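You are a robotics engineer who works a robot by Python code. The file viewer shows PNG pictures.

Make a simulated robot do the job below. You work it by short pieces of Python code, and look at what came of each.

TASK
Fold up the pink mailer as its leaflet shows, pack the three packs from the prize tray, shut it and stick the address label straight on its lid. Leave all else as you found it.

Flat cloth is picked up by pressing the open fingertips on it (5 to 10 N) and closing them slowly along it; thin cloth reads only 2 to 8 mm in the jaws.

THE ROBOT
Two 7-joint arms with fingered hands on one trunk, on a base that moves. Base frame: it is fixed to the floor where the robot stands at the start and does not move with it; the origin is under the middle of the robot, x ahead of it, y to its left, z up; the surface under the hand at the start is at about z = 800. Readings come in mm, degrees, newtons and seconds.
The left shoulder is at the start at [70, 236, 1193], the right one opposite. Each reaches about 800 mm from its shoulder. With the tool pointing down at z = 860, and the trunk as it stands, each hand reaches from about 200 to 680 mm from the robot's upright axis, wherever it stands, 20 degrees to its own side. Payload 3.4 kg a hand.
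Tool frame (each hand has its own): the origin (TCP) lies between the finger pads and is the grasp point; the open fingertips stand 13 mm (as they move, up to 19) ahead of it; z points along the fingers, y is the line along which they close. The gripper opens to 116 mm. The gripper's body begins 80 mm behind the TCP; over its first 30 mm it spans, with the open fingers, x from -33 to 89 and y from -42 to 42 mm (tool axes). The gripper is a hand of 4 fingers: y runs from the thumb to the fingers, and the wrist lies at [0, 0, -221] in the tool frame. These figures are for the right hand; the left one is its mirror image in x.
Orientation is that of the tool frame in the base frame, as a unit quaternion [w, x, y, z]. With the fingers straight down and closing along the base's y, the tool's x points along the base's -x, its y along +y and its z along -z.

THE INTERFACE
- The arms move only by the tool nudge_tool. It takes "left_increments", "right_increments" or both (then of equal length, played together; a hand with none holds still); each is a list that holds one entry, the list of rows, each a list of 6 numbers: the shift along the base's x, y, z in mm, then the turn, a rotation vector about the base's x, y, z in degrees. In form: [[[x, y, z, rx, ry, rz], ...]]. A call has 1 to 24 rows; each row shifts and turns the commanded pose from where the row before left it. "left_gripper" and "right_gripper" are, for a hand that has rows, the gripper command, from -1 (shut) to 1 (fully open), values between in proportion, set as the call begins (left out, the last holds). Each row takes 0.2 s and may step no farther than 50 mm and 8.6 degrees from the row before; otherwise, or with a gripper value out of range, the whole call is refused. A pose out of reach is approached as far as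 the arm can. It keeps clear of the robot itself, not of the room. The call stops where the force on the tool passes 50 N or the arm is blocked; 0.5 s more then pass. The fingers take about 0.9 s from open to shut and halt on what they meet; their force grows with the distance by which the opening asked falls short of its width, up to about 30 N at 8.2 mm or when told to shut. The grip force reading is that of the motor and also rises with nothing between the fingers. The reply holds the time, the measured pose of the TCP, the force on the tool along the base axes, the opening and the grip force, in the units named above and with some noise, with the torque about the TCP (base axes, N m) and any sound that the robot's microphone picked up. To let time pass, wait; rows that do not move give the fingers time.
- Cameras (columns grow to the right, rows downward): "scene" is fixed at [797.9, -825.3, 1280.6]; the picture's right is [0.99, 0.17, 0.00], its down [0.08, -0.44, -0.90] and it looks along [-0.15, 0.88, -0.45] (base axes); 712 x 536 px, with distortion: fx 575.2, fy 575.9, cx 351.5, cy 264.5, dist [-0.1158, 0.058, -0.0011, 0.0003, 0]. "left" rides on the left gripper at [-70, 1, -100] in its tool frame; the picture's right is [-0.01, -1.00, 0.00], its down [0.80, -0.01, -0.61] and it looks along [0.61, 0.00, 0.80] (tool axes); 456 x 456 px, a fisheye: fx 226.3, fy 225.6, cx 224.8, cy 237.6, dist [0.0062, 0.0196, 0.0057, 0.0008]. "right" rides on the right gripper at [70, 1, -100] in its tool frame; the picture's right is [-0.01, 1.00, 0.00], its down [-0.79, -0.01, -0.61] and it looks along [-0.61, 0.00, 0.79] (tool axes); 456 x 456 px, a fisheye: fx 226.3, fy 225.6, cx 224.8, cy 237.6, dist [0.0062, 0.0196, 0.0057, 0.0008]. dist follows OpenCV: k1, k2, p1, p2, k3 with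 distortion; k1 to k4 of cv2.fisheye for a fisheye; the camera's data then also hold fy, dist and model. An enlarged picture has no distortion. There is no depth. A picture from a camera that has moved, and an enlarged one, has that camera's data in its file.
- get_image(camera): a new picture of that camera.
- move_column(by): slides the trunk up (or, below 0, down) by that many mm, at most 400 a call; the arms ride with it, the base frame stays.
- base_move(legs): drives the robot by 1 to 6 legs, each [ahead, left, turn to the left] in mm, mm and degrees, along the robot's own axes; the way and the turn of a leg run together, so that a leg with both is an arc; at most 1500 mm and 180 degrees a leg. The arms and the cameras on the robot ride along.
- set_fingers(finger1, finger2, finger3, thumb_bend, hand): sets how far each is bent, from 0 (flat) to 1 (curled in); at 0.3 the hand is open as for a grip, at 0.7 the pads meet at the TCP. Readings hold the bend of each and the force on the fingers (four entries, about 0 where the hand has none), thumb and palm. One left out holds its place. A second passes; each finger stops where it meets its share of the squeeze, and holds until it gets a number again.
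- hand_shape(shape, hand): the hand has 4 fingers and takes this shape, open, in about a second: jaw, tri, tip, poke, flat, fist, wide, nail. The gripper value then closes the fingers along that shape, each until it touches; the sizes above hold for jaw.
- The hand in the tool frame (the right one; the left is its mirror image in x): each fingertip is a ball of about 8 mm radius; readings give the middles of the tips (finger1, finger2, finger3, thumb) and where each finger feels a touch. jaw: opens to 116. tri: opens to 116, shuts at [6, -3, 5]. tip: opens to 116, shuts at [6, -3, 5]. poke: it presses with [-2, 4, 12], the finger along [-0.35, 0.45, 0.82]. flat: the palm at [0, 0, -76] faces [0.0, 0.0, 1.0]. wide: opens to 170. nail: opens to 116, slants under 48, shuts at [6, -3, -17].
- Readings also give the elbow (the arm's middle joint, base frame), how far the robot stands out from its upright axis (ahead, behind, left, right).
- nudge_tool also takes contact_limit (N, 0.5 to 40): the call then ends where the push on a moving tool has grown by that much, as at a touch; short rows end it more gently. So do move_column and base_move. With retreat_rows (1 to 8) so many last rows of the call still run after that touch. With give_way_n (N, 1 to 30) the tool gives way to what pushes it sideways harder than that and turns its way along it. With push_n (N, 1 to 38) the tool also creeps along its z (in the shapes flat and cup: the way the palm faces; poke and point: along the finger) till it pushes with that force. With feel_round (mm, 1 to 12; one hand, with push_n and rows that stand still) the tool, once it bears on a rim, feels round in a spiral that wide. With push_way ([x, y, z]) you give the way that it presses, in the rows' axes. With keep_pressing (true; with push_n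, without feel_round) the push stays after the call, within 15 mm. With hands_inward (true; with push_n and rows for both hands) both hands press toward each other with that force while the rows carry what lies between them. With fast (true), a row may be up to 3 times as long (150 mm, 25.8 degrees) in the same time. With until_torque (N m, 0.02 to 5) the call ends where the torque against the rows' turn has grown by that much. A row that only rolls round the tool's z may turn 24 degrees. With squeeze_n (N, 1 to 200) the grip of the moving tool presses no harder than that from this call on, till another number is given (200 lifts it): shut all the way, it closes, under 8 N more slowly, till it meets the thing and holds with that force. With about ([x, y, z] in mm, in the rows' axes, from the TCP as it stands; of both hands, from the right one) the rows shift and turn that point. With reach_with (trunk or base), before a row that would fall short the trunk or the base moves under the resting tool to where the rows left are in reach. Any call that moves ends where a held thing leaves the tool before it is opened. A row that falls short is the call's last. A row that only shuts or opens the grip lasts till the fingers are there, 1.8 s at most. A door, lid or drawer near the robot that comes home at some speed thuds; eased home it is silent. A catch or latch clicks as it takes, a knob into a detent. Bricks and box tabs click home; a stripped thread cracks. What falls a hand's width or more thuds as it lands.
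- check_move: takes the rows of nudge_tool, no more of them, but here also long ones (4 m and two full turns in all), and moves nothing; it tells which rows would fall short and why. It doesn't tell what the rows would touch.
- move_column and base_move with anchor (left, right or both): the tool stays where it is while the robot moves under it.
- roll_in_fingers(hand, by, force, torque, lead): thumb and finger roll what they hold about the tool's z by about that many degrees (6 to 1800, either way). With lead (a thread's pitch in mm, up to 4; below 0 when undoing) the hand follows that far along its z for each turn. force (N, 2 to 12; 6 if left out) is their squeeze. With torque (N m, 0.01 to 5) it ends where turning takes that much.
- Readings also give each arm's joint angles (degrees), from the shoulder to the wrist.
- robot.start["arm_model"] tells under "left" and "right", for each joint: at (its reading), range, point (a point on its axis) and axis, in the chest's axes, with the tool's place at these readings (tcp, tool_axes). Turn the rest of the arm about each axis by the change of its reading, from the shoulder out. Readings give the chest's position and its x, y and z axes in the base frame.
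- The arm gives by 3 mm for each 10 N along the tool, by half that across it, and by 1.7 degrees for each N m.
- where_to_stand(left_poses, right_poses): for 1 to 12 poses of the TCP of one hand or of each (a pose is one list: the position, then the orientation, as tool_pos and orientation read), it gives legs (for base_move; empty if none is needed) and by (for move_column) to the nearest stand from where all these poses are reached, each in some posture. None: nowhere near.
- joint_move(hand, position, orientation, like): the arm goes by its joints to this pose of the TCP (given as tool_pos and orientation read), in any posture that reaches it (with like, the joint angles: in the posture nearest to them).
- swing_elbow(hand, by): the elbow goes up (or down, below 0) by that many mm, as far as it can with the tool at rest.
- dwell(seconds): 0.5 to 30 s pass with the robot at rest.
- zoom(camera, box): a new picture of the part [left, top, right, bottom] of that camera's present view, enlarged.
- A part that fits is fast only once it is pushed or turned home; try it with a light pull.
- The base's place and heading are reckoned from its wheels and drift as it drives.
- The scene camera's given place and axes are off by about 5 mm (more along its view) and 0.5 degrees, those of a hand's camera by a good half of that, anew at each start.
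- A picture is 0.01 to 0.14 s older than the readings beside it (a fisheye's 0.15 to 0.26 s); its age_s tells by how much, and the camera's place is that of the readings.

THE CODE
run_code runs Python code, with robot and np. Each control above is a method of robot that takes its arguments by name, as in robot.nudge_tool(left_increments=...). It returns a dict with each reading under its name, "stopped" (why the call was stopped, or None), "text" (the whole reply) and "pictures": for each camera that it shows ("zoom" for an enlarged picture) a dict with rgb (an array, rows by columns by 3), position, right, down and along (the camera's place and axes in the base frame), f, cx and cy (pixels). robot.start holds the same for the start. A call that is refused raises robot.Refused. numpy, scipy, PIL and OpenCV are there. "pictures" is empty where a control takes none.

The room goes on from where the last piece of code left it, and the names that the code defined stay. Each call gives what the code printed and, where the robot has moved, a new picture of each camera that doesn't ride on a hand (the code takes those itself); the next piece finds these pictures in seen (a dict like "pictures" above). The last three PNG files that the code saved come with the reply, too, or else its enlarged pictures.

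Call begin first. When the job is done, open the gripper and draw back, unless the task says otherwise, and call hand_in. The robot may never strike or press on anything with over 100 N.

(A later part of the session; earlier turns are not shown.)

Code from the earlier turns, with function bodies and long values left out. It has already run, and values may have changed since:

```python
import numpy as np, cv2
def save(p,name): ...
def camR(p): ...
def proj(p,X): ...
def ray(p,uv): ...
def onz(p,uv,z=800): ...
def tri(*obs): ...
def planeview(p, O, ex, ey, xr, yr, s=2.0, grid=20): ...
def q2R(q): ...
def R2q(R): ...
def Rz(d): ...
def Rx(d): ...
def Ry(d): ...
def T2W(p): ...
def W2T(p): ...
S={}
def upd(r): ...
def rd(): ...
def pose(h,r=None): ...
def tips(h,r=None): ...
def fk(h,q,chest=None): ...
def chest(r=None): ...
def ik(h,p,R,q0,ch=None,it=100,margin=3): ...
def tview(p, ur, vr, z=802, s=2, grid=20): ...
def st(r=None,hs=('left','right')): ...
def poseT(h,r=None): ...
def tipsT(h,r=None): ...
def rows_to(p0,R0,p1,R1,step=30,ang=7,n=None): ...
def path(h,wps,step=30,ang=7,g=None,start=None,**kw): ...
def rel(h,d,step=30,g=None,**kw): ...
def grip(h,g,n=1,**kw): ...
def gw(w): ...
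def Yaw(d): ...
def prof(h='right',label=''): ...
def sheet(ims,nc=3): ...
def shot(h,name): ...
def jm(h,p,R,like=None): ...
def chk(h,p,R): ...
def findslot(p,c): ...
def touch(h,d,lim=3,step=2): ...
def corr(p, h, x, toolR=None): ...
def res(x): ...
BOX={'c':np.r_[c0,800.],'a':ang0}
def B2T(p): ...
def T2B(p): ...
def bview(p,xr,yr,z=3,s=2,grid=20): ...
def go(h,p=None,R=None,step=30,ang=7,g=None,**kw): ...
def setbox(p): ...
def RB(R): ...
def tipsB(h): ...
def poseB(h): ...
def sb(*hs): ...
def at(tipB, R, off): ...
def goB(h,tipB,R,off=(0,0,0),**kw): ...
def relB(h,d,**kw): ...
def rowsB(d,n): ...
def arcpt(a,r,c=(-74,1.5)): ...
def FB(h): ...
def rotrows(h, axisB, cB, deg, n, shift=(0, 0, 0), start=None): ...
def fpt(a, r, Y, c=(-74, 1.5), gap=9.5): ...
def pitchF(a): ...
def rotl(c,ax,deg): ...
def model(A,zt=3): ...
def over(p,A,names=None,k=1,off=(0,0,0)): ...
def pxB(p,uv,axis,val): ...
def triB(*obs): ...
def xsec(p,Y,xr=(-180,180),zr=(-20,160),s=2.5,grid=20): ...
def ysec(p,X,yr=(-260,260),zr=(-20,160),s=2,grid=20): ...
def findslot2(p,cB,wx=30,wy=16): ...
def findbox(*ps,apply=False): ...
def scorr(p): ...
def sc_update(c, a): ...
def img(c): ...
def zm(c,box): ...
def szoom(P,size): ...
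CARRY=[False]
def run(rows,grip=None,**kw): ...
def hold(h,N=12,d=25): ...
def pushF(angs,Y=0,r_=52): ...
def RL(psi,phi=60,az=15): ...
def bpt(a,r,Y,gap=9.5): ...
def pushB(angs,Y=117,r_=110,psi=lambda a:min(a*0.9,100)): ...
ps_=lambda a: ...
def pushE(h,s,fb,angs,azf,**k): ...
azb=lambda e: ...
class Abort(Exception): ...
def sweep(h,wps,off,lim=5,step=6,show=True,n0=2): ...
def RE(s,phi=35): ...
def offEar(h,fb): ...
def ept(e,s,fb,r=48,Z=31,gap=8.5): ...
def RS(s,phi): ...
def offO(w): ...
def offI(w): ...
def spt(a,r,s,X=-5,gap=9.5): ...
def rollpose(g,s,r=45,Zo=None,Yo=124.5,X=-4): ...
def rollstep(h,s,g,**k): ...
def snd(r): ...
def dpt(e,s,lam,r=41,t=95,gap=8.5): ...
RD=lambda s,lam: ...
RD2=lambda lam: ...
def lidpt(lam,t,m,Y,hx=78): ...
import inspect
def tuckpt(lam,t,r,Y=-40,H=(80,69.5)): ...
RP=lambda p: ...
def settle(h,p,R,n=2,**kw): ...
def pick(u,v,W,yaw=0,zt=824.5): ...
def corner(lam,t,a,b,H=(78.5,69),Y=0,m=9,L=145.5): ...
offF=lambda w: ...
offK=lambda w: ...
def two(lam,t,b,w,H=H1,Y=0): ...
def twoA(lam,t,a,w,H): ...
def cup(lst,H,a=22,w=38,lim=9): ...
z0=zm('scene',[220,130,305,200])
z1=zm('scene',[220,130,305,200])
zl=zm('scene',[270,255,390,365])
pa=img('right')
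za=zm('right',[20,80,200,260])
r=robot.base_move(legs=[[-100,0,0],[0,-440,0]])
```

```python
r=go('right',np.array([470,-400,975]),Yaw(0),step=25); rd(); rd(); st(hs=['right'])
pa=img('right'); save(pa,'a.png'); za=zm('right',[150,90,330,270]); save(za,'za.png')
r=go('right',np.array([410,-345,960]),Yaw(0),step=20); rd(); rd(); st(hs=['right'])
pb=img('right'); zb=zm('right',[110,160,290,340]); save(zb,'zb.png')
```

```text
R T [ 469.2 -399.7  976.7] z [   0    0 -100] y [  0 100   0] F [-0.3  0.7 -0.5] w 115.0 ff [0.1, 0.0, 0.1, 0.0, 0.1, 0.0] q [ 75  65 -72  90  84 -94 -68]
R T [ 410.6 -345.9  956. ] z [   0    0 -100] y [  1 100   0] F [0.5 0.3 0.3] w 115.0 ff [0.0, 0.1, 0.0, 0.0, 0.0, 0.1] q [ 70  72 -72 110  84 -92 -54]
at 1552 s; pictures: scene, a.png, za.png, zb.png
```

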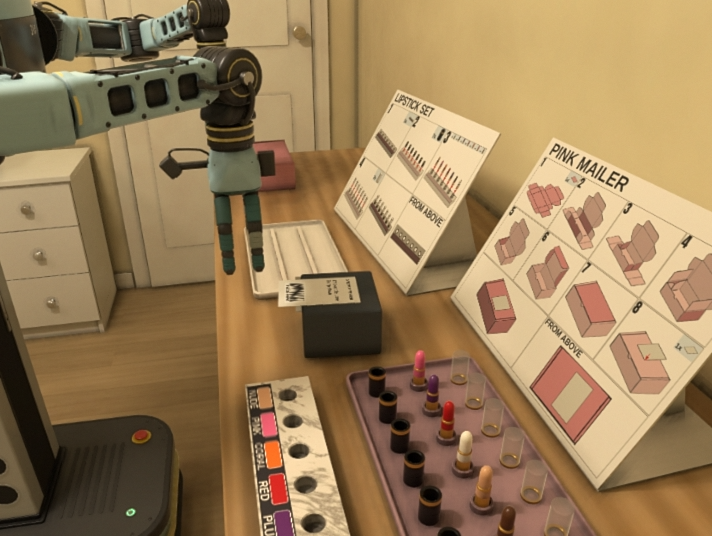

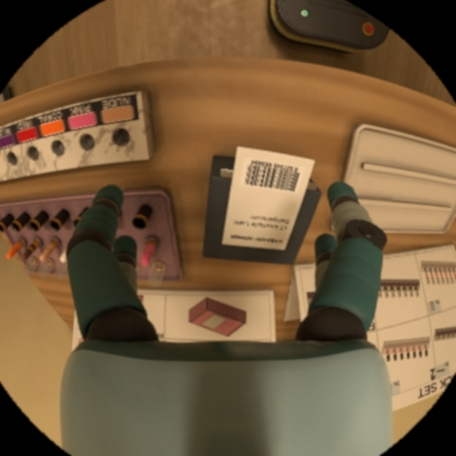

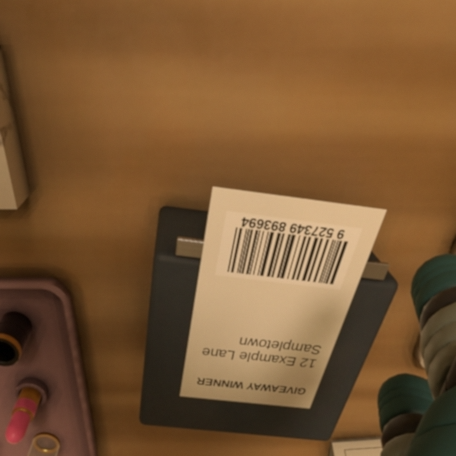

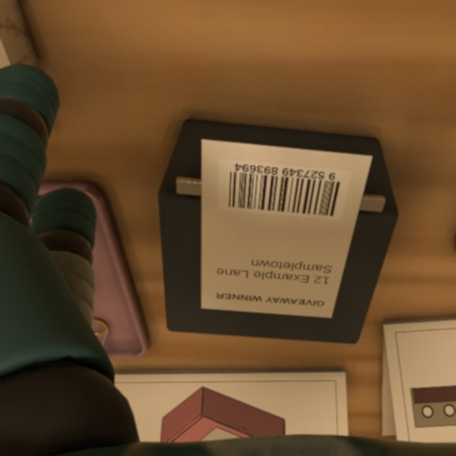

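```python
ca=[(213,186.5),(386.5,209.5),(310,408.5),(179.5,396.5),(177,238),(386,264)]
cb=[(201.5,139),(372,156),(332,318),(200.5,308.5),(176.5,178),(385,196)]
LP=[]
for a,b in zip(ca,cb):
    P,e=tri((za,a),(zb,b)); LP.append(W2T(P)); print(LP[-1].round(1),e)
LP=np.array(LP)
zl0=LP[:4,2].mean()
for p,c in [(za,ca),(zb,cb)]:
    Q=np.array([W2T(onz(p,uv,zl0)) for uv in c[:4]]); print(Q.round(1).tolist())
    d=(Q[2]+Q[3]-Q[0]-Q[1])/2; w=(Q[1]+Q[2]-Q[0]-Q[3])/2
    print(np.linalg.norm(d),np.degrees(np.arctan2(d[1],d[0])),np.linalg.norm(w),np.degrees(np.arctan2(-w[0],w[1])),(Q[0]+Q[1])/2)
```

```text
[ 450.8 -387.6  874.2] [0.2, 0.2]
[ 461.5 -312.2  873.4] [0.1, 0.1]
[ 574.2 -327.7  874.4] [0.3, 0.3]
[ 563.1 -403.4  875.6] [0.1, 0.1]
[ 473.7 -403.1  871.2] [0.1, 0.1]
[ 489.2 -303.1  867.2] [0.3, 0.3]
[[450.9, -387.5, 874.4], [461.1, -312.7, 874.4], [573.9, -328.0, 874.4], [564.1, -403.4, 874.4]]
114.07357101913288 -7.853274650858324 75.74985659053843 -7.540542097708563 [ 456.  -350.1  874.4]
[[450.6, -387.7, 874.4], [460.9, -312.2, 874.4], [574.6, -327.4, 874.4], [564.5, -403.9, 874.4]]
114.87218088789217 -7.833683707400129 76.63848588979342 -7.685323502829087 [ 455.8 -350.   874.4]
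at 1552 s; pictures: none, as the robot has not moved
```

```python
LE=np.array([455.9,-350.0,874.4]); LA=-7.8
dL=np.array([np.cos(np.radians(LA)),np.sin(np.radians(LA)),0])
RL=lambda p: Rz(LA)@RP(p)
r=go('right',np.array([400,-342,960]),RL(0),step=20,g=gw(22))
r=go('right',np.array([400,-342,925]),RL(45),step=20,ang=6); st(hs=['right'])
print(chk('right',LE-45*dL,RL(90)))
```

```text
R T [ 399.2 -341.9  923.1] z [ 70  -9 -70] y [-70  10 -71] F [ 0.7 -0.1 -0.2] w 22.1 ff [0.0, 0.1, 0.0, 0.1, 0.0, 0.0] q [ 54  94 -86 142  17 -53 -96]
every row is in reach
right fingertips at the last pose, as now bent (base frame): [[522.0, -178.0, 856.0], [512.0, -141.0, 856.0], [513.0, -141.0, 894.0], [522.0, -177.0, 894.0]]
at 1557 s; pictures: scene
```

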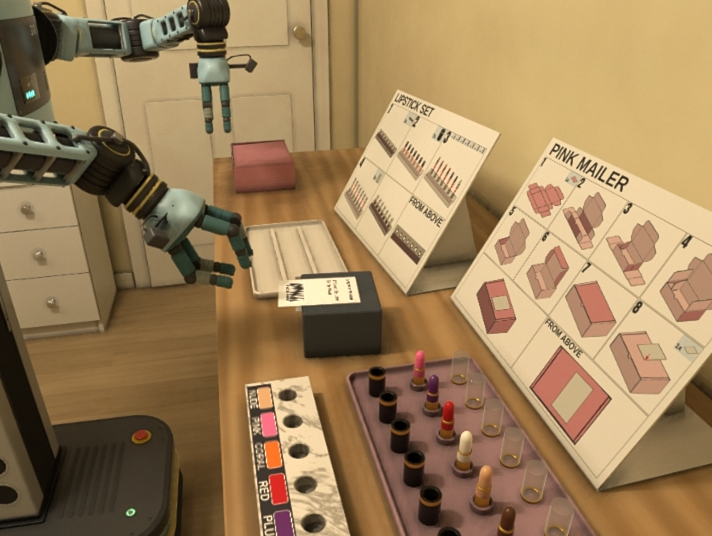

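```python
r=go('right',LE-45*dL+np.array([0,0,4]),RL(90),step=12,ang=5); st(hs=['right'])
r=settle('right',LE-25*dL,RL(90),step=6); st(hs=['right']); print(tipsT('right').round(1))
p=img('right'); save(p,'a.png'); zr=zm('right',[165,165,285,285]); save(zr,'b.png')
save(zm('scene',[220,240,340,330]),'z.png')
```

```text
R T [ 412.4 -344.3  880.8] z [ 99 -13   0] y [   0    0 -100] F [ 0.3 -1.2  0.2] w 22.1 ff [0.0, 0.0, 0.1, 0.1, 0.0, 0.1] q [  40   71 -107  114  -65  -81  -45]
R T [ 431.1 -344.5  873.5] z [ 99 -13   0] y [   0   -1 -100] F [-0.4  0.5 -0.7] w 22.1 ff [0.0, 0.0, 0.1, 0.0, 0.0, 0.1] q [  41   69 -105  111  -63  -79  -45]
[[ 433.3 -363.9  854.4]
 [ 437.1 -326.1  854.2]
 [ 438.9 -326.1  892.6]
 [ 433.8 -362.5  892.2]]
at 1562 s; pictures: scene, a.png, b.png, z.png
```

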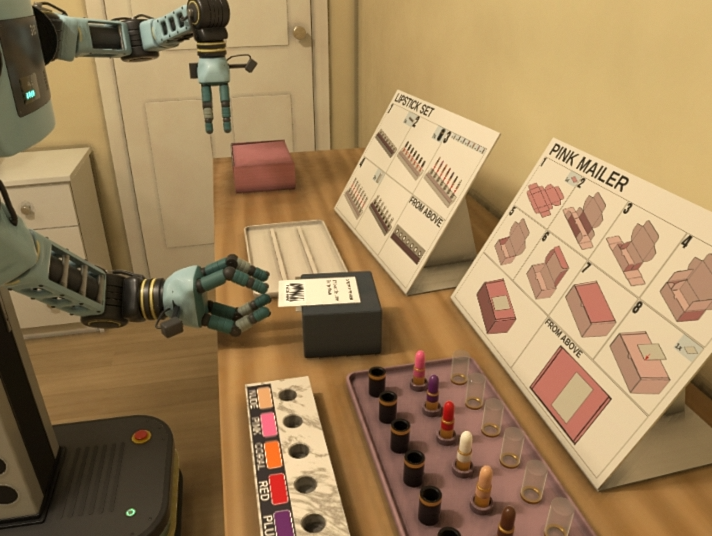

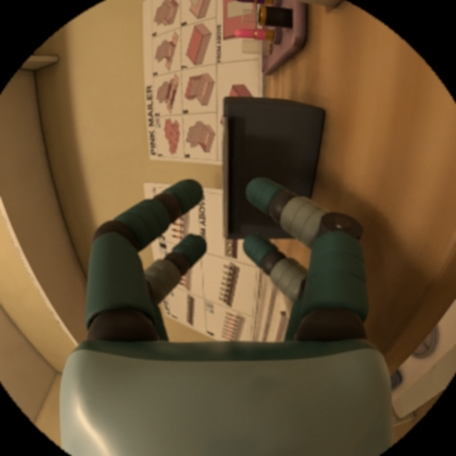

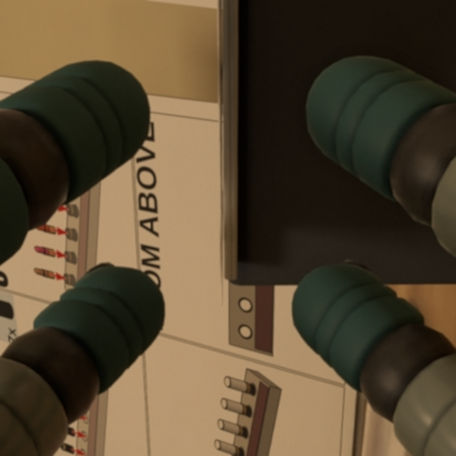

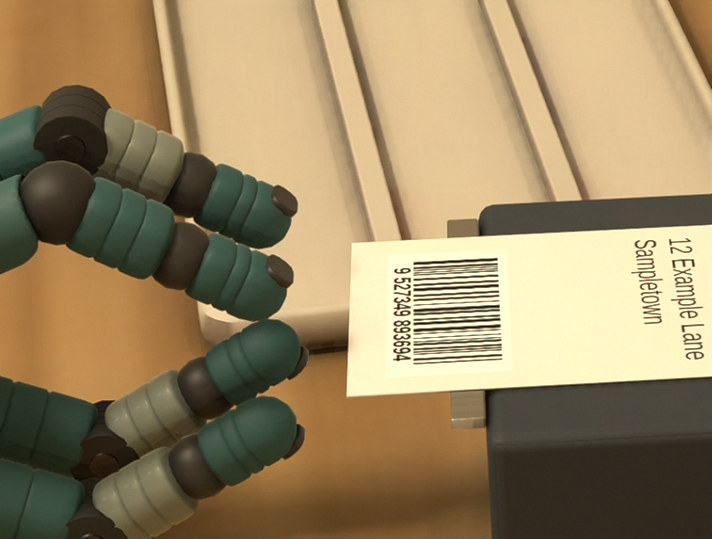

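```python
tgt=LE+4*dL+np.array([0,0,0.8])
r=go('right',tgt,RL(90),step=4,contact_limit=2); rd(); st(hs=['right'])
r=settle('right',tgt,RL(90),step=2); st(hs=['right']); print(tipsT('right').round(1))
zr=zm('right',[165,165,285,285]); save(zr,'b.png')
save(zm('scene',[250,255,330,315]),'z.png')
```

```text
R T [ 459.8 -352.4  875.9] z [ 99 -14   0] y [   0    1 -100] F [-0.2  0.1  0.3] w 22.1 ff [0.0, 0.0, 0.0, 0.1, 0.0, 0.0] q [  42   67 -103  107  -61  -75  -44]
R T [ 460.6 -350.3  875.4] z [ 99 -13   1] y [   0   -1 -100] F [0.  0.3 0. ] w 22.1 ff [0.1, 0.0, 0.1, 0.1, 0.1, 0.0] q [  42   67 -103  107  -61  -75  -44]
[[ 462.9 -369.8  856.4]
 [ 466.8 -332.1  856.1]
 [ 468.2 -331.8  894.5]
 [ 463.1 -368.3  894.2]]
at 1566 s; pictures: scene, b.png, z.png
```

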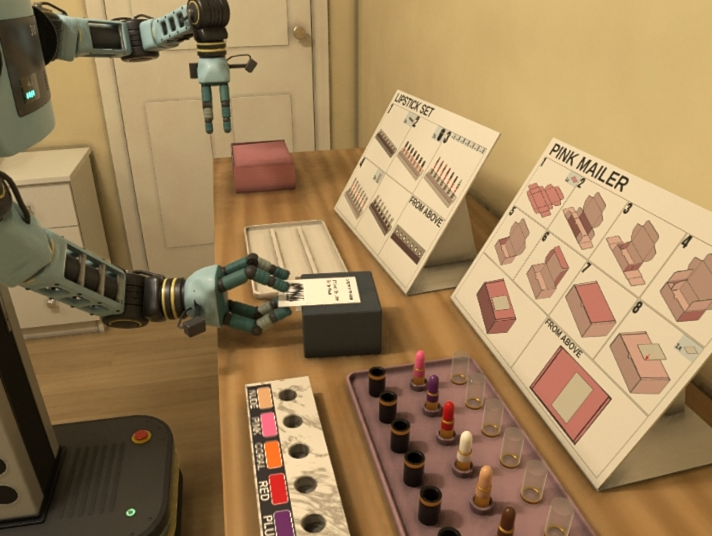

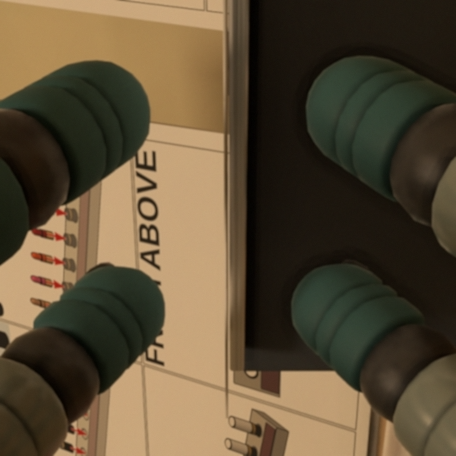

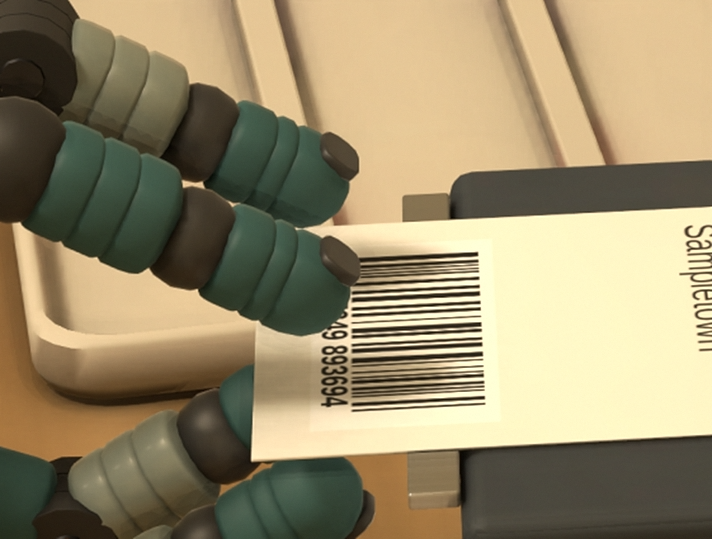

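```python
r=grip('right',gw(8),n=2)
r=grip('right',-1,n=4,squeeze_n=16); rd(); st(hs=['right']); print(tipsT('right').round(1))
save(zm('scene',[260,255,380,345]),'z0.png')
CARRY[0]=True
for i in range(3):
    r=rel('right',(0,0,2),step=1,contact_limit=6); s=snd(r); rd(); print(FB('right').round(1),poseT('right')[0].round(1),s,r['stopped'])
save(zm('scene',[260,255,380,345]),'z1.png')
save(zm('right',[150,100,300,260]),'b.png')
```

```text
R T [ 461.2 -350.4  875.7] z [ 99 -13   1] y [   1   -1 -100] F [ 3.6 -1.2  2.2] w 0.2 ff [13.3, 12.7, 12.9, 0.0, 15.5, 0.0] q [  42   67 -103  107  -61  -75  -44]
  >> None ['right_touch: [[19.9, 0.2, 4.0], [-19.4, 0.2, 3.5], [-18.7, -0.5, 4.3], [17.5, -0.4, 4.7]]']
[[ 462.6 -369.9  871.1]
 [ 467.9 -331.9  870.5]
 [ 468.3 -332.1  881.2]
 [ 462.9 -368.6  881.7]]
[ 0.9  0.8 -0.7] [ 459.4 -350.3  875.7] [] None
[ 0.9 -0.2  0.1] [ 461.  -349.9  877.3] [] None
[-0.1  0.7  0.8] [ 460.  -350.   879.3] [] None
at 1573 s; pictures: scene, z0.png, z1.png, b.png
```

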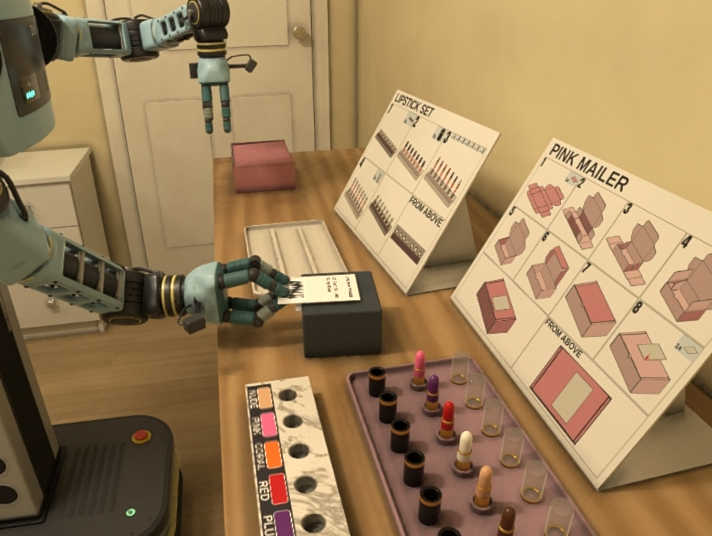

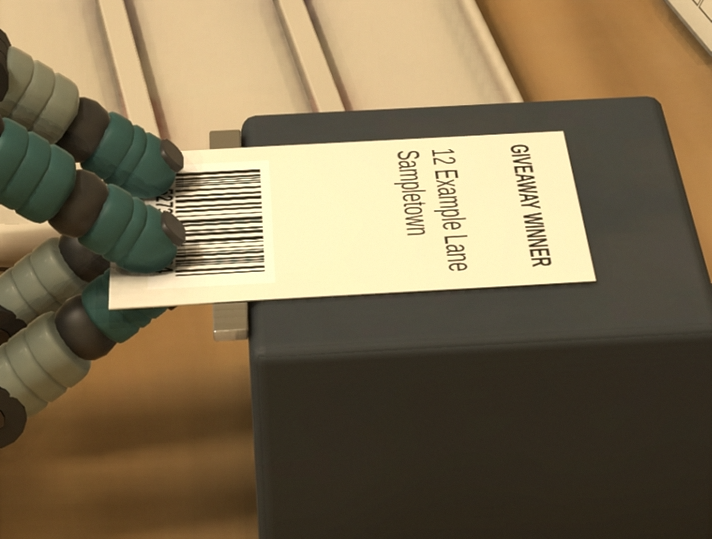

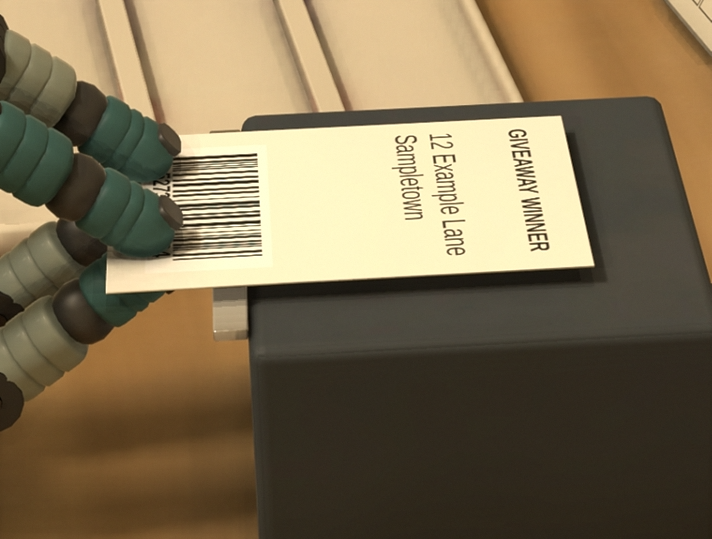

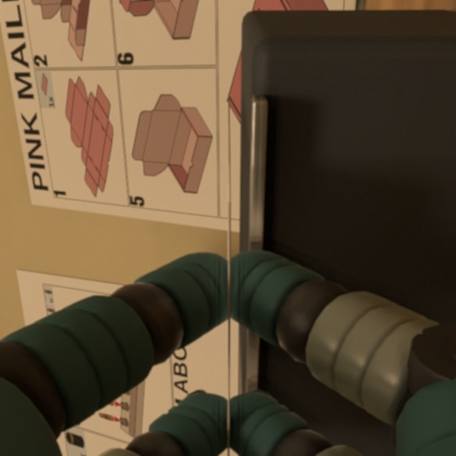

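```python
r=rel('right',(0,0,40),step=5)
r=go('right',np.array([420,-300,965]),RP(85),step=12,ang=3); rd(); st(hs=['right'])
save(zm('scene',[200,170,380,320]),'z0.png')
r=robot.base_move(legs=[[0,475,0]]); S['r']=r; print(r['stopped'],snd(r))
rd(); st()
print([ (k,S['r'][k]) for k in S['r'] if 'base' in k or 'chest' in k][:4])
save(img('left'),'l.png')
```

```text
R T [ 420.4 -300.8  965.4] z [100   1  -9] y [  -9    1 -100] F [-0.6 -0.2  0.1] w 0.2 ff [14.3, 13.3, 13.2, 0.0, 14.6, 0.0] q [  46   84 -100  135  -57  -66  -57]
  >> None ['right_touch: [[19.3, -0.1, 3.8], [-19.6, 0.4, 4.9], [-18.8, -0.4, 3.8], [17.9, -0.6, 4.0]]']
None []
L T [ 410.4  663.3 1010.4] z [   0   -1 -100] y [  3 100  -1] F [ 0.3 -0.2  0.2] w 115.2 ff [0.0, 0.1, 0.0, 0.0, 0.0, 0.0] q [ 73  56 -66 118 -93 103 -31]
R T [427.8 169.8 965.2] z [100  -1  -9] y [  -9    1 -100] F [ 0.5 -0.3 -0.4] w 0.2 ff [15.4, 14.1, 13.9, 0.0, 15.4, 0.0] q [  46   84 -100  135  -57  -66  -57]
  >> None ['right_touch: [[19.3, -0.1, 4.6], [-18.5, -0.1, 4.1], [-18.6, 0.1, 2.6], [18.3, -0.1, 4.1]]']
[('chest position', [-188.7, 426.1, 1203.7]), ('chest axes', [[0.9352, 0.3542, -0.0019], [-0.3542, 0.9352, -0.0005], [0.0016, 0.0011, 1.0]])]
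at 1581 s; pictures: scene, z0.png, l.png
```

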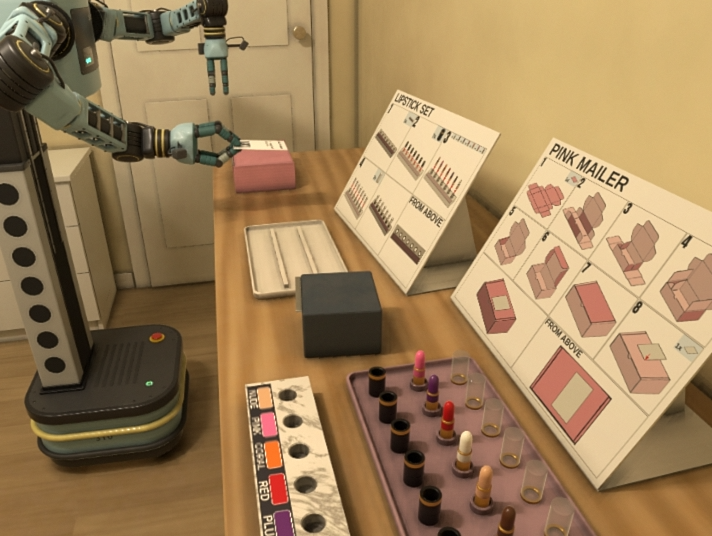

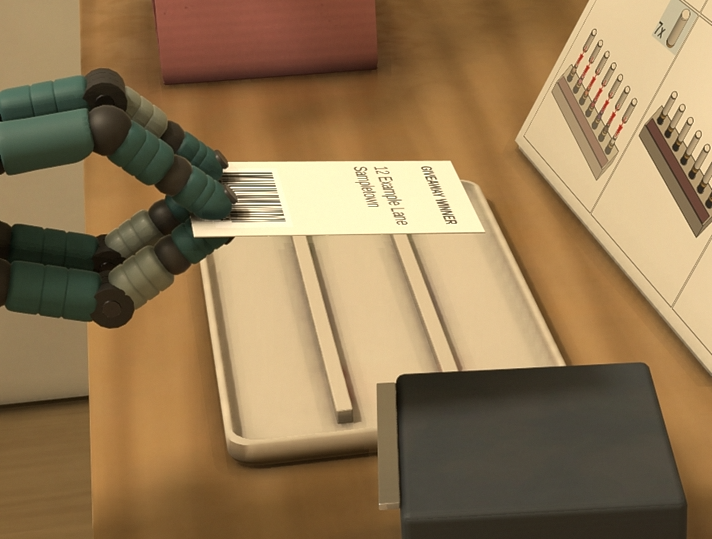

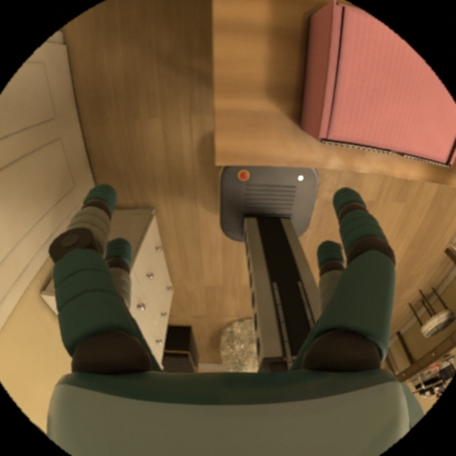

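```python
r=go('left',np.array([490,450,1000]),Yaw(0),step=25); rd(); rd(); st(hs=['left'])
pl=img('left'); save(pl,'l.png')
save(bview(pl,(-110,110),(-150,150),z=69.5,s=3,grid=10),'b.png')
```

```text
L T [489.3 449.8 998.4] z [   0    0 -100] y [  0 100   0] F [-0.7 -0.6  0.6] w 115.2 ff [0.0, 0.0, 0.0, 0.0, 0.1, 0.1] q [  83   10  -77   76 -100  100  -24]
  >> None ['right_touch: [[19.2, -0.1, 3.7], [-19.4, 0.0, 4.3], [-19.0, -0.3, 3.0], [18.5, -0.7, 4.7]]']
at 1584 s; pictures: scene, l.png, b.png
```

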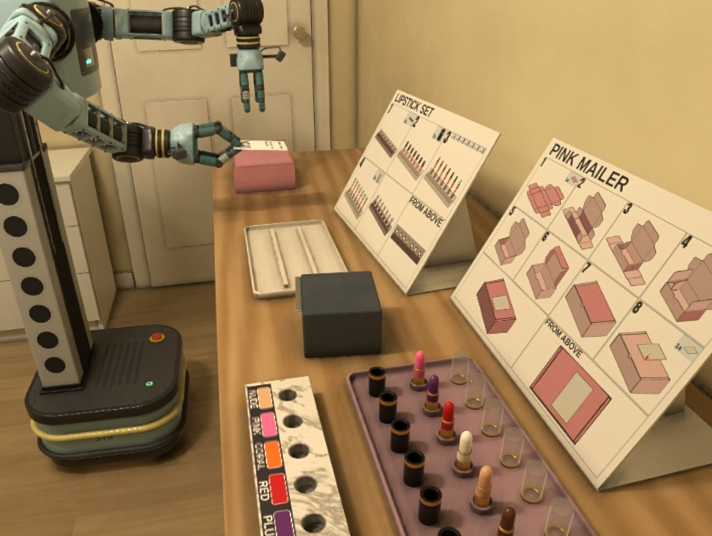

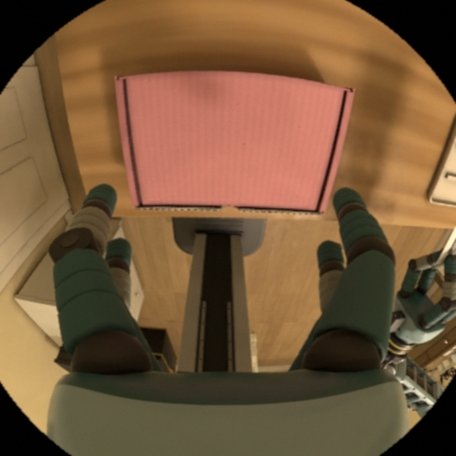

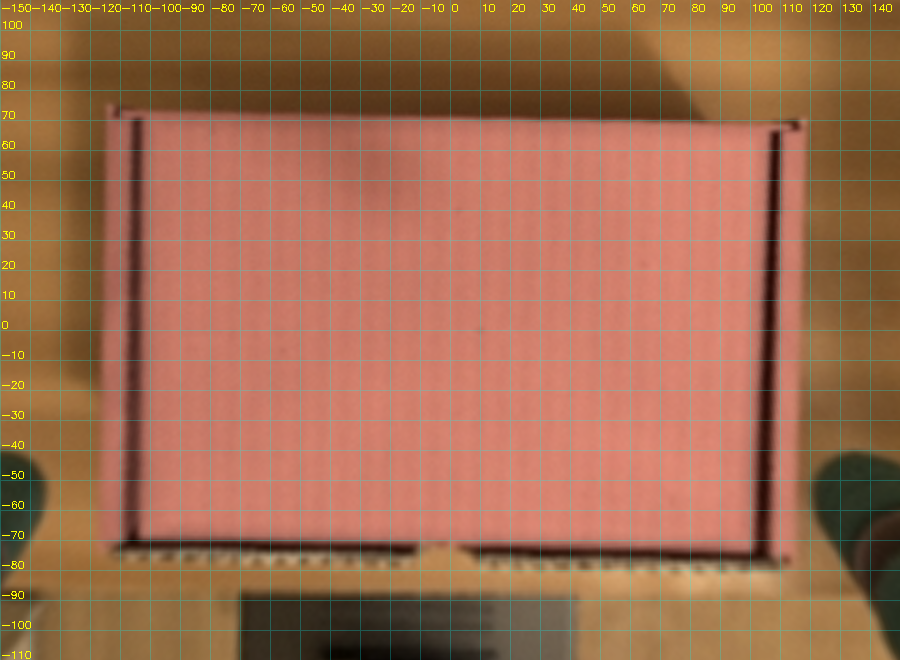

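```python
BOX['c']=B2T(np.array([-0.6,-0.3,0.])); BOX['a']=BOX['a']-1.15; print(BOX)
r=goB('left',(5,5,200),Yaw(0),step=15)
FAR=(0,0,109.8)
r=goB('right',(45,-130,125),RP(76),off=FAR,step=15,ang=3)
r=goB('right',(56.5,0,110),RP(72),off=FAR,step=12,ang=3); 
r=goB('right',(56.5,0,92),RP(72),off=FAR,step=5,ang=3); rd(); rd(); sb('right'); st(hs=['right'])
pl=img('left'); save(pl,'l.png'); zl=zm('left',[105,55,365,260]); save(zl,'z.png')
save(zm('scene',[190,100,310,200]),'s.png')
```

```text
{'c': array([501.5, 439.4, 800. ]), 'a': -1.8499999999999999}
R B [-48.5   1.  125. ] z [ 95   0 -31] F [ 0.  -0.5  0.1] w 0.2 ff [14.1, 14.1, 14.2, 0.1, 14.1] tips [[-46, -18, 118], [-46, 20, 119], [-45, 19, 129], [-43, -17, 130]]
R T [453. 442. 925.] z [ 95  -3 -31] y [-31   1 -95] F [-0.  -0.5  0.1] w 0.2 ff [14.1, 14.1, 14.2, 0.1, 14.1, 0.0] q [ 45  22 -93 115 -28 -94 -88]
  >> None ['right_touch: [[19.6, -0.1, 4.2], [-19.1, 0.3, 4.5], [-19.1, 0.2, 2.1], [17.6, -1.8, 4.1]]']
at 1593 s; pictures: scene, l.png, z.png, s.png
```

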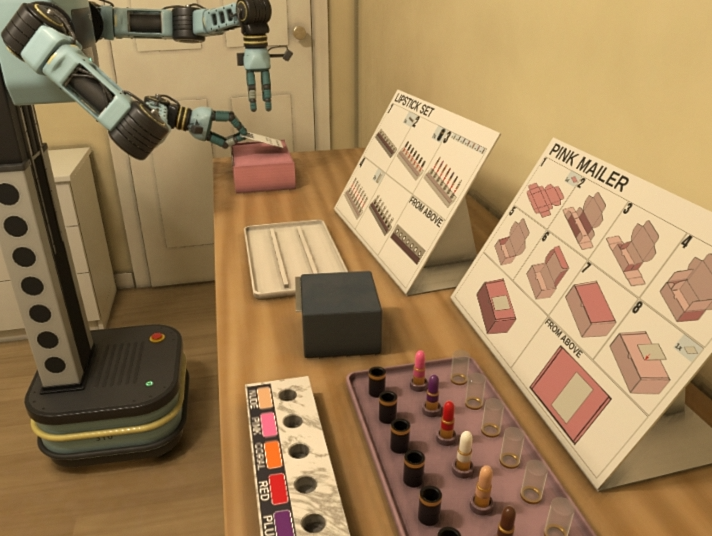

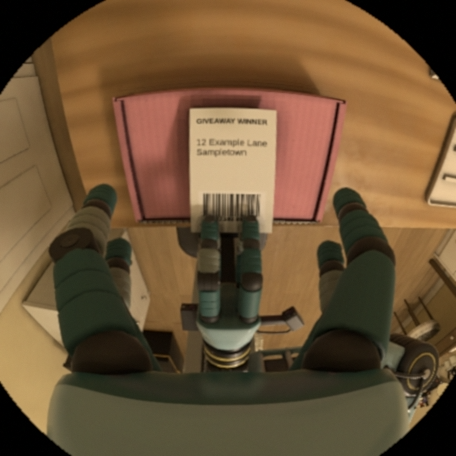

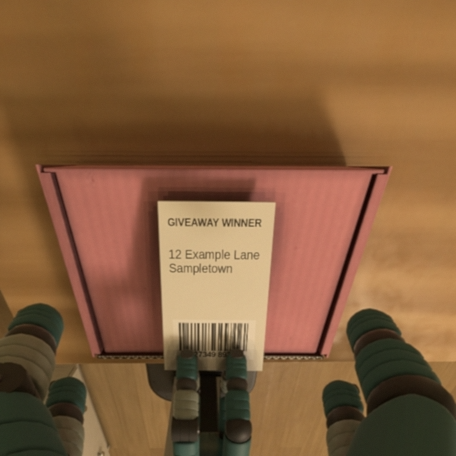

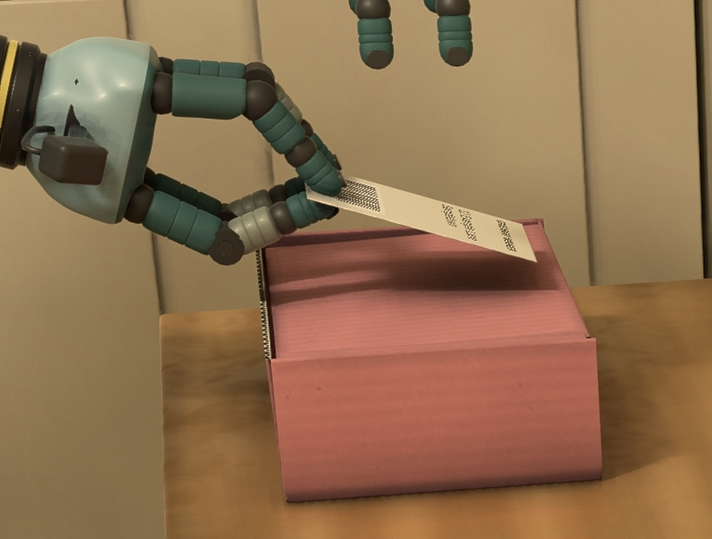

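```python
def rayB(p,uv):
    a=T2B(W2T(onz(p,uv,900))); b=T2B(W2T(onz(p,uv,800))); return a,b-a
def onplaneB(p,uv,P0,n):
    a,d=rayB(p,uv); return a+d*((P0-a)@n)/(d@n)
def labelcorners(p,P0,n,guess):
    pass
Pq,Rq=poseB('right'); Rq=np.array(Rq)
Q=np.array([onplaneB(zl,uv,Pq,Rq[:,1]) for uv in [(158.5,201),(276,202.5),(262.5,371),(164.5,370)]])
print(Q.round(1)); print('tool',((Q-Pq)@Rq).round(1))
d=(Q[0]+Q[1]-Q[2]-Q[3])/2; w=(Q[0]+Q[3]-Q[1]-Q[2])/2
print(np.linalg.norm(d),np.degrees(np.arctan2(d[1],d[0])),np.linalg.norm(w),np.degrees(np.arctan2(-w[0],w[1])))
save(bview(pl,(-110,110),(-140,140),z=70,s=3,grid=10),'b.png')
save(zm('right',[150,60,300,260]),'r.png')
```

```text
[[ 55.3  35.5  91.3]
 [ 54.7 -38.6  91.4]
 [-52.  -38.3 126.1]
 [-51.2  37.1 125.9]]
tool [[-34.7  -0.  109.1]
 [ 39.4  -0.  108.6]
 [ 39.3   0.   -3.5]
 [-36.1  -0.   -2.9]]
112.11772066025542 -0.5145633401404638 74.74937364051671 -0.5117639276686898
at 1593 s; pictures: b.png, r.png
```

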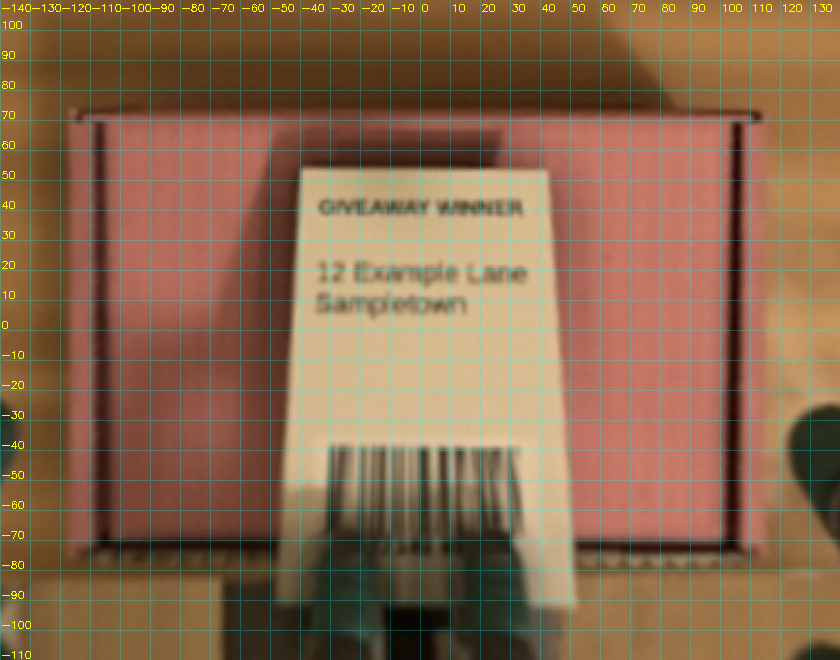

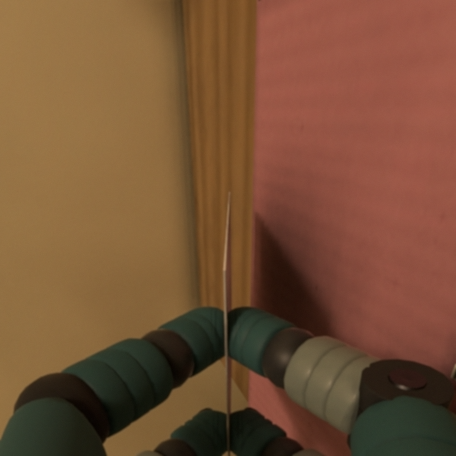

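```python
RLB=lambda p: Rz(0.35)@RP(p)
FAR=(2.3,0,109.3)
ims=[]
for zf in [80,75,72]:
    for k in range(2):
        r=goB('right',(56.8,0.8,zf),RLB(73),off=FAR,step=3,ang=1,contact_limit=2); rd()
    Pq,Rq=poseB('right'); print(zf,(Pq+np.array(Rq)@np.array(FAR)).round(1),FB('right').round(1),S['r']['text'].count('x'),snd(r))
    ims.append(zm('right',[200,90,260,190])['rgb'])
save(np.hstack(ims),'r.png')
save(zm('scene',[215,120,305,190]),'s.png')
pl=img('left'); save(bview(pl,(-90,90),(-125,125),z=70,s=3,grid=10),'b.png')
```

```text
80 [57.7 -0.5 78.4] [-0.8  0.2  0.4] 2 []
75 [56.3  0.9 74.9] [-0.6 -0.3  0.4] 2 []
72 [56.1  1.3 72.5] [ 1.  -0.2  0. ] 2 []
at 1601 s; pictures: scene, r.png, s.png, b.png
```

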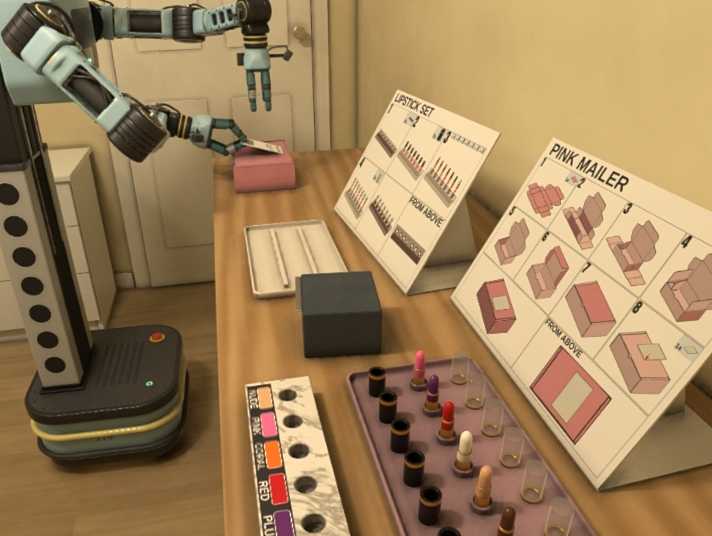

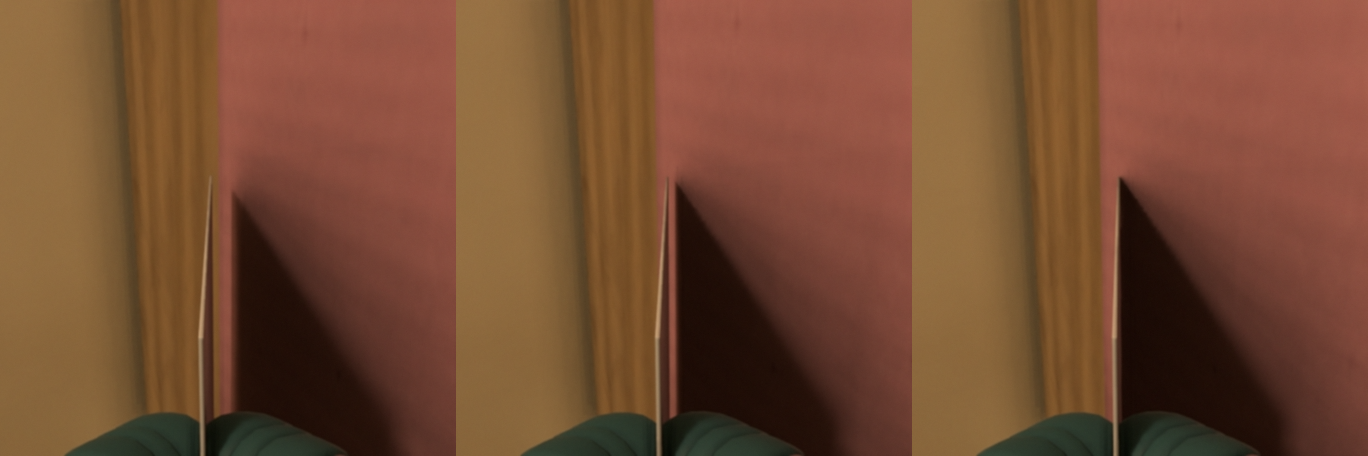

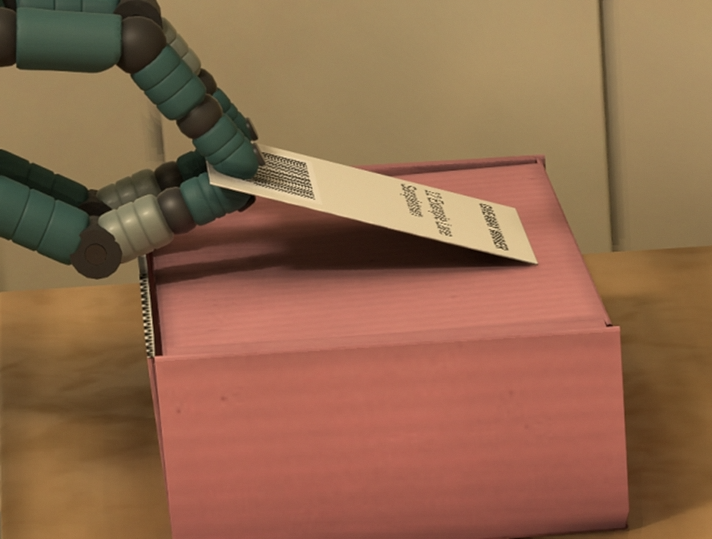

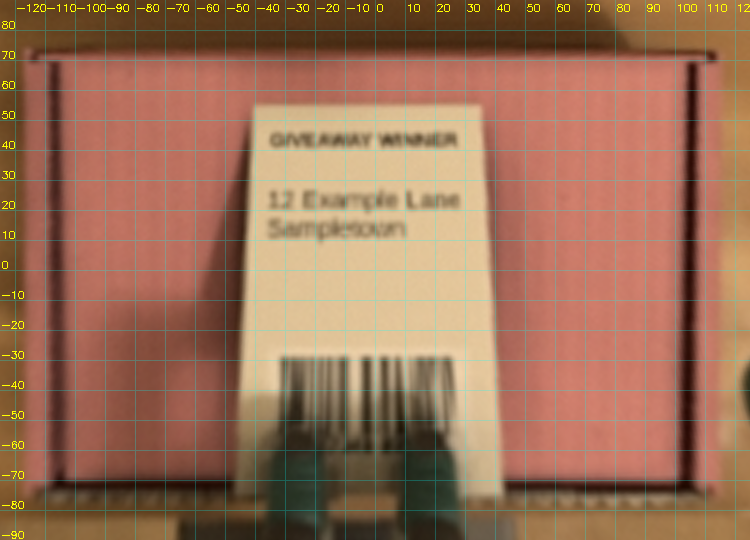

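```python
CARRY[0]=False
r=grip('right',-1,n=3,squeeze_n=3); sb('right')
r=grip('right',gw(6),n=4); sb('right'); print(snd(r))
save(zm('right',[180,90,280,260]),'r.png')
save(zm('scene',[215,120,305,190]),'s.png')
pl=img('left'); save(bview(pl,(-90,90),(-125,125),z=70,s=3,grid=10),'b.png')
```

```text
R B [-48.3   2.9 104.7] z [ 96   1 -30] F [ 1.2 -0.   0.1] w 0.2 ff [3.0, 3.0, 2.8, 0.0, 3.2] tips [[-47, -16, 96], [-46, 22, 99], [-43, 22, 110], [-41, -15, 109]]
R B [-48.3   2.9 104.7] z [ 96   1 -30] F [ 0.2 -0.2  0. ] w 5.4 ff [0.0, 0.0, 0.0, 0.0, 0.0] tips [[-48, -16, 94], [-47, 22, 93], [-42, 22, 114], [-41, -15, 113]]
[]
at 1604 s; pictures: scene, r.png, s.png, b.png
```

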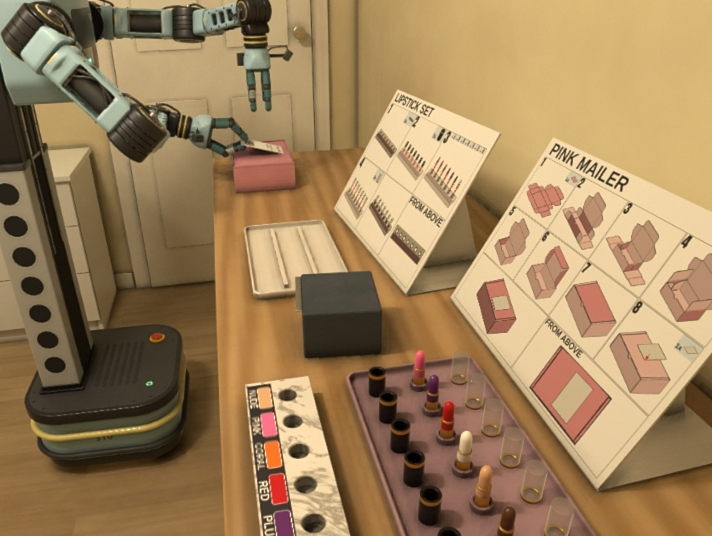

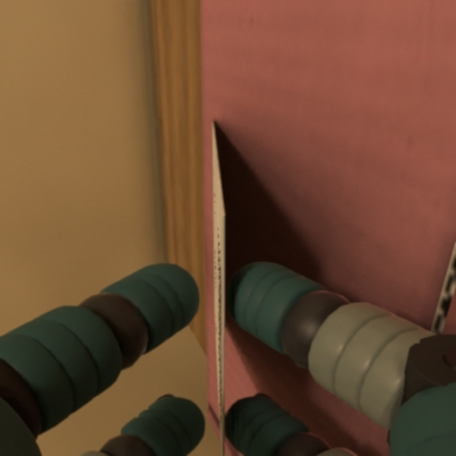

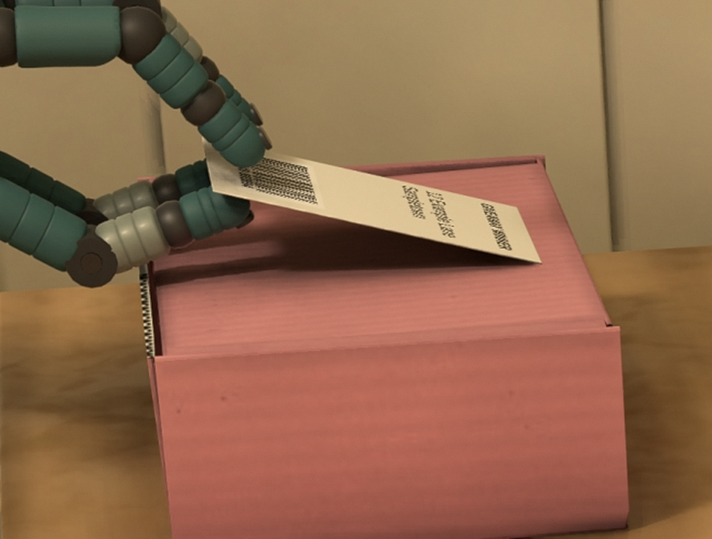

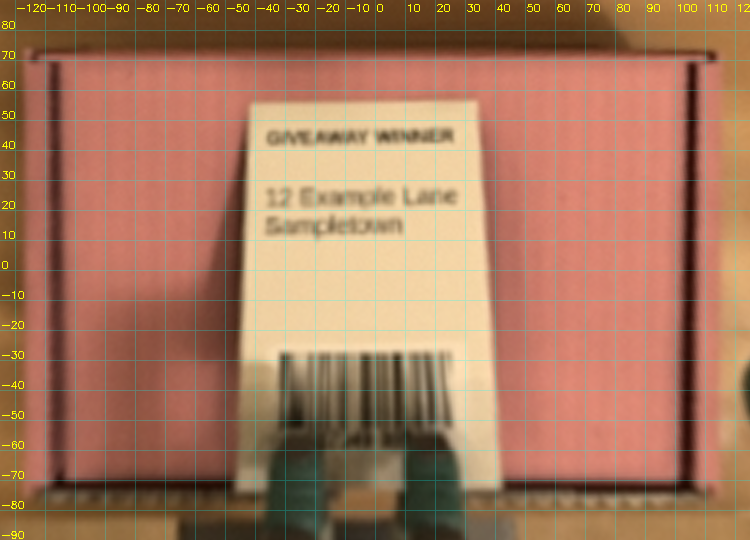

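```python
r=robot.set_fingers(finger3=0.52,thumb_bend=0.52,hand='right'); S['r']=r; rd(); sb('right')
Pq,Rq=poseB('right'); Rq=np.array(Rq)
lo=tipsB('right')[:2].mean(0); offLo=(lo-Pq)@Rq; offLo[0]=0; print(lo,offLo)
lo0=Pq+Rq@offLo
r=goB('right',lo0+np.array([-3.5,0,-2]),RLB(64),off=offLo,step=1.5,ang=1.5); rd(); sb('right')
save(zm('right',[180,90,280,260]),'r.png')
save(zm('scene',[215,120,305,190]),'s.png')
pl=img('left'); save(bview(pl,(-90,90),(-125,125),z=70,s=3,grid=10),'b.png')
```

```text
R B [-48.3   2.9 104.7] z [ 96   1 -30] F [ 0.1 -0.5  0.6] w 11.3 ff [0.1, 0.1, 0.1, 0.1, 0.0] tips [[-48, -16, 94], [-47, 22, 93], [-41, 22, 118], [-39, -15, 119]]
[-47.5   2.9  93.3] [ 0.  10.6  4.2]
R B [-52.1   1.5 102.8] z [ 90   1 -44] F [0.1 0.8 0.5] w 29.3 ff [0.0, 0.0, 0.0, 0.0, 0.0] tips [[-54, -17, 92], [-52, 20, 91], [-35, 21, 130], [-33, -16, 131]]
at 1608 s; pictures: scene, r.png, s.png, b.png
```

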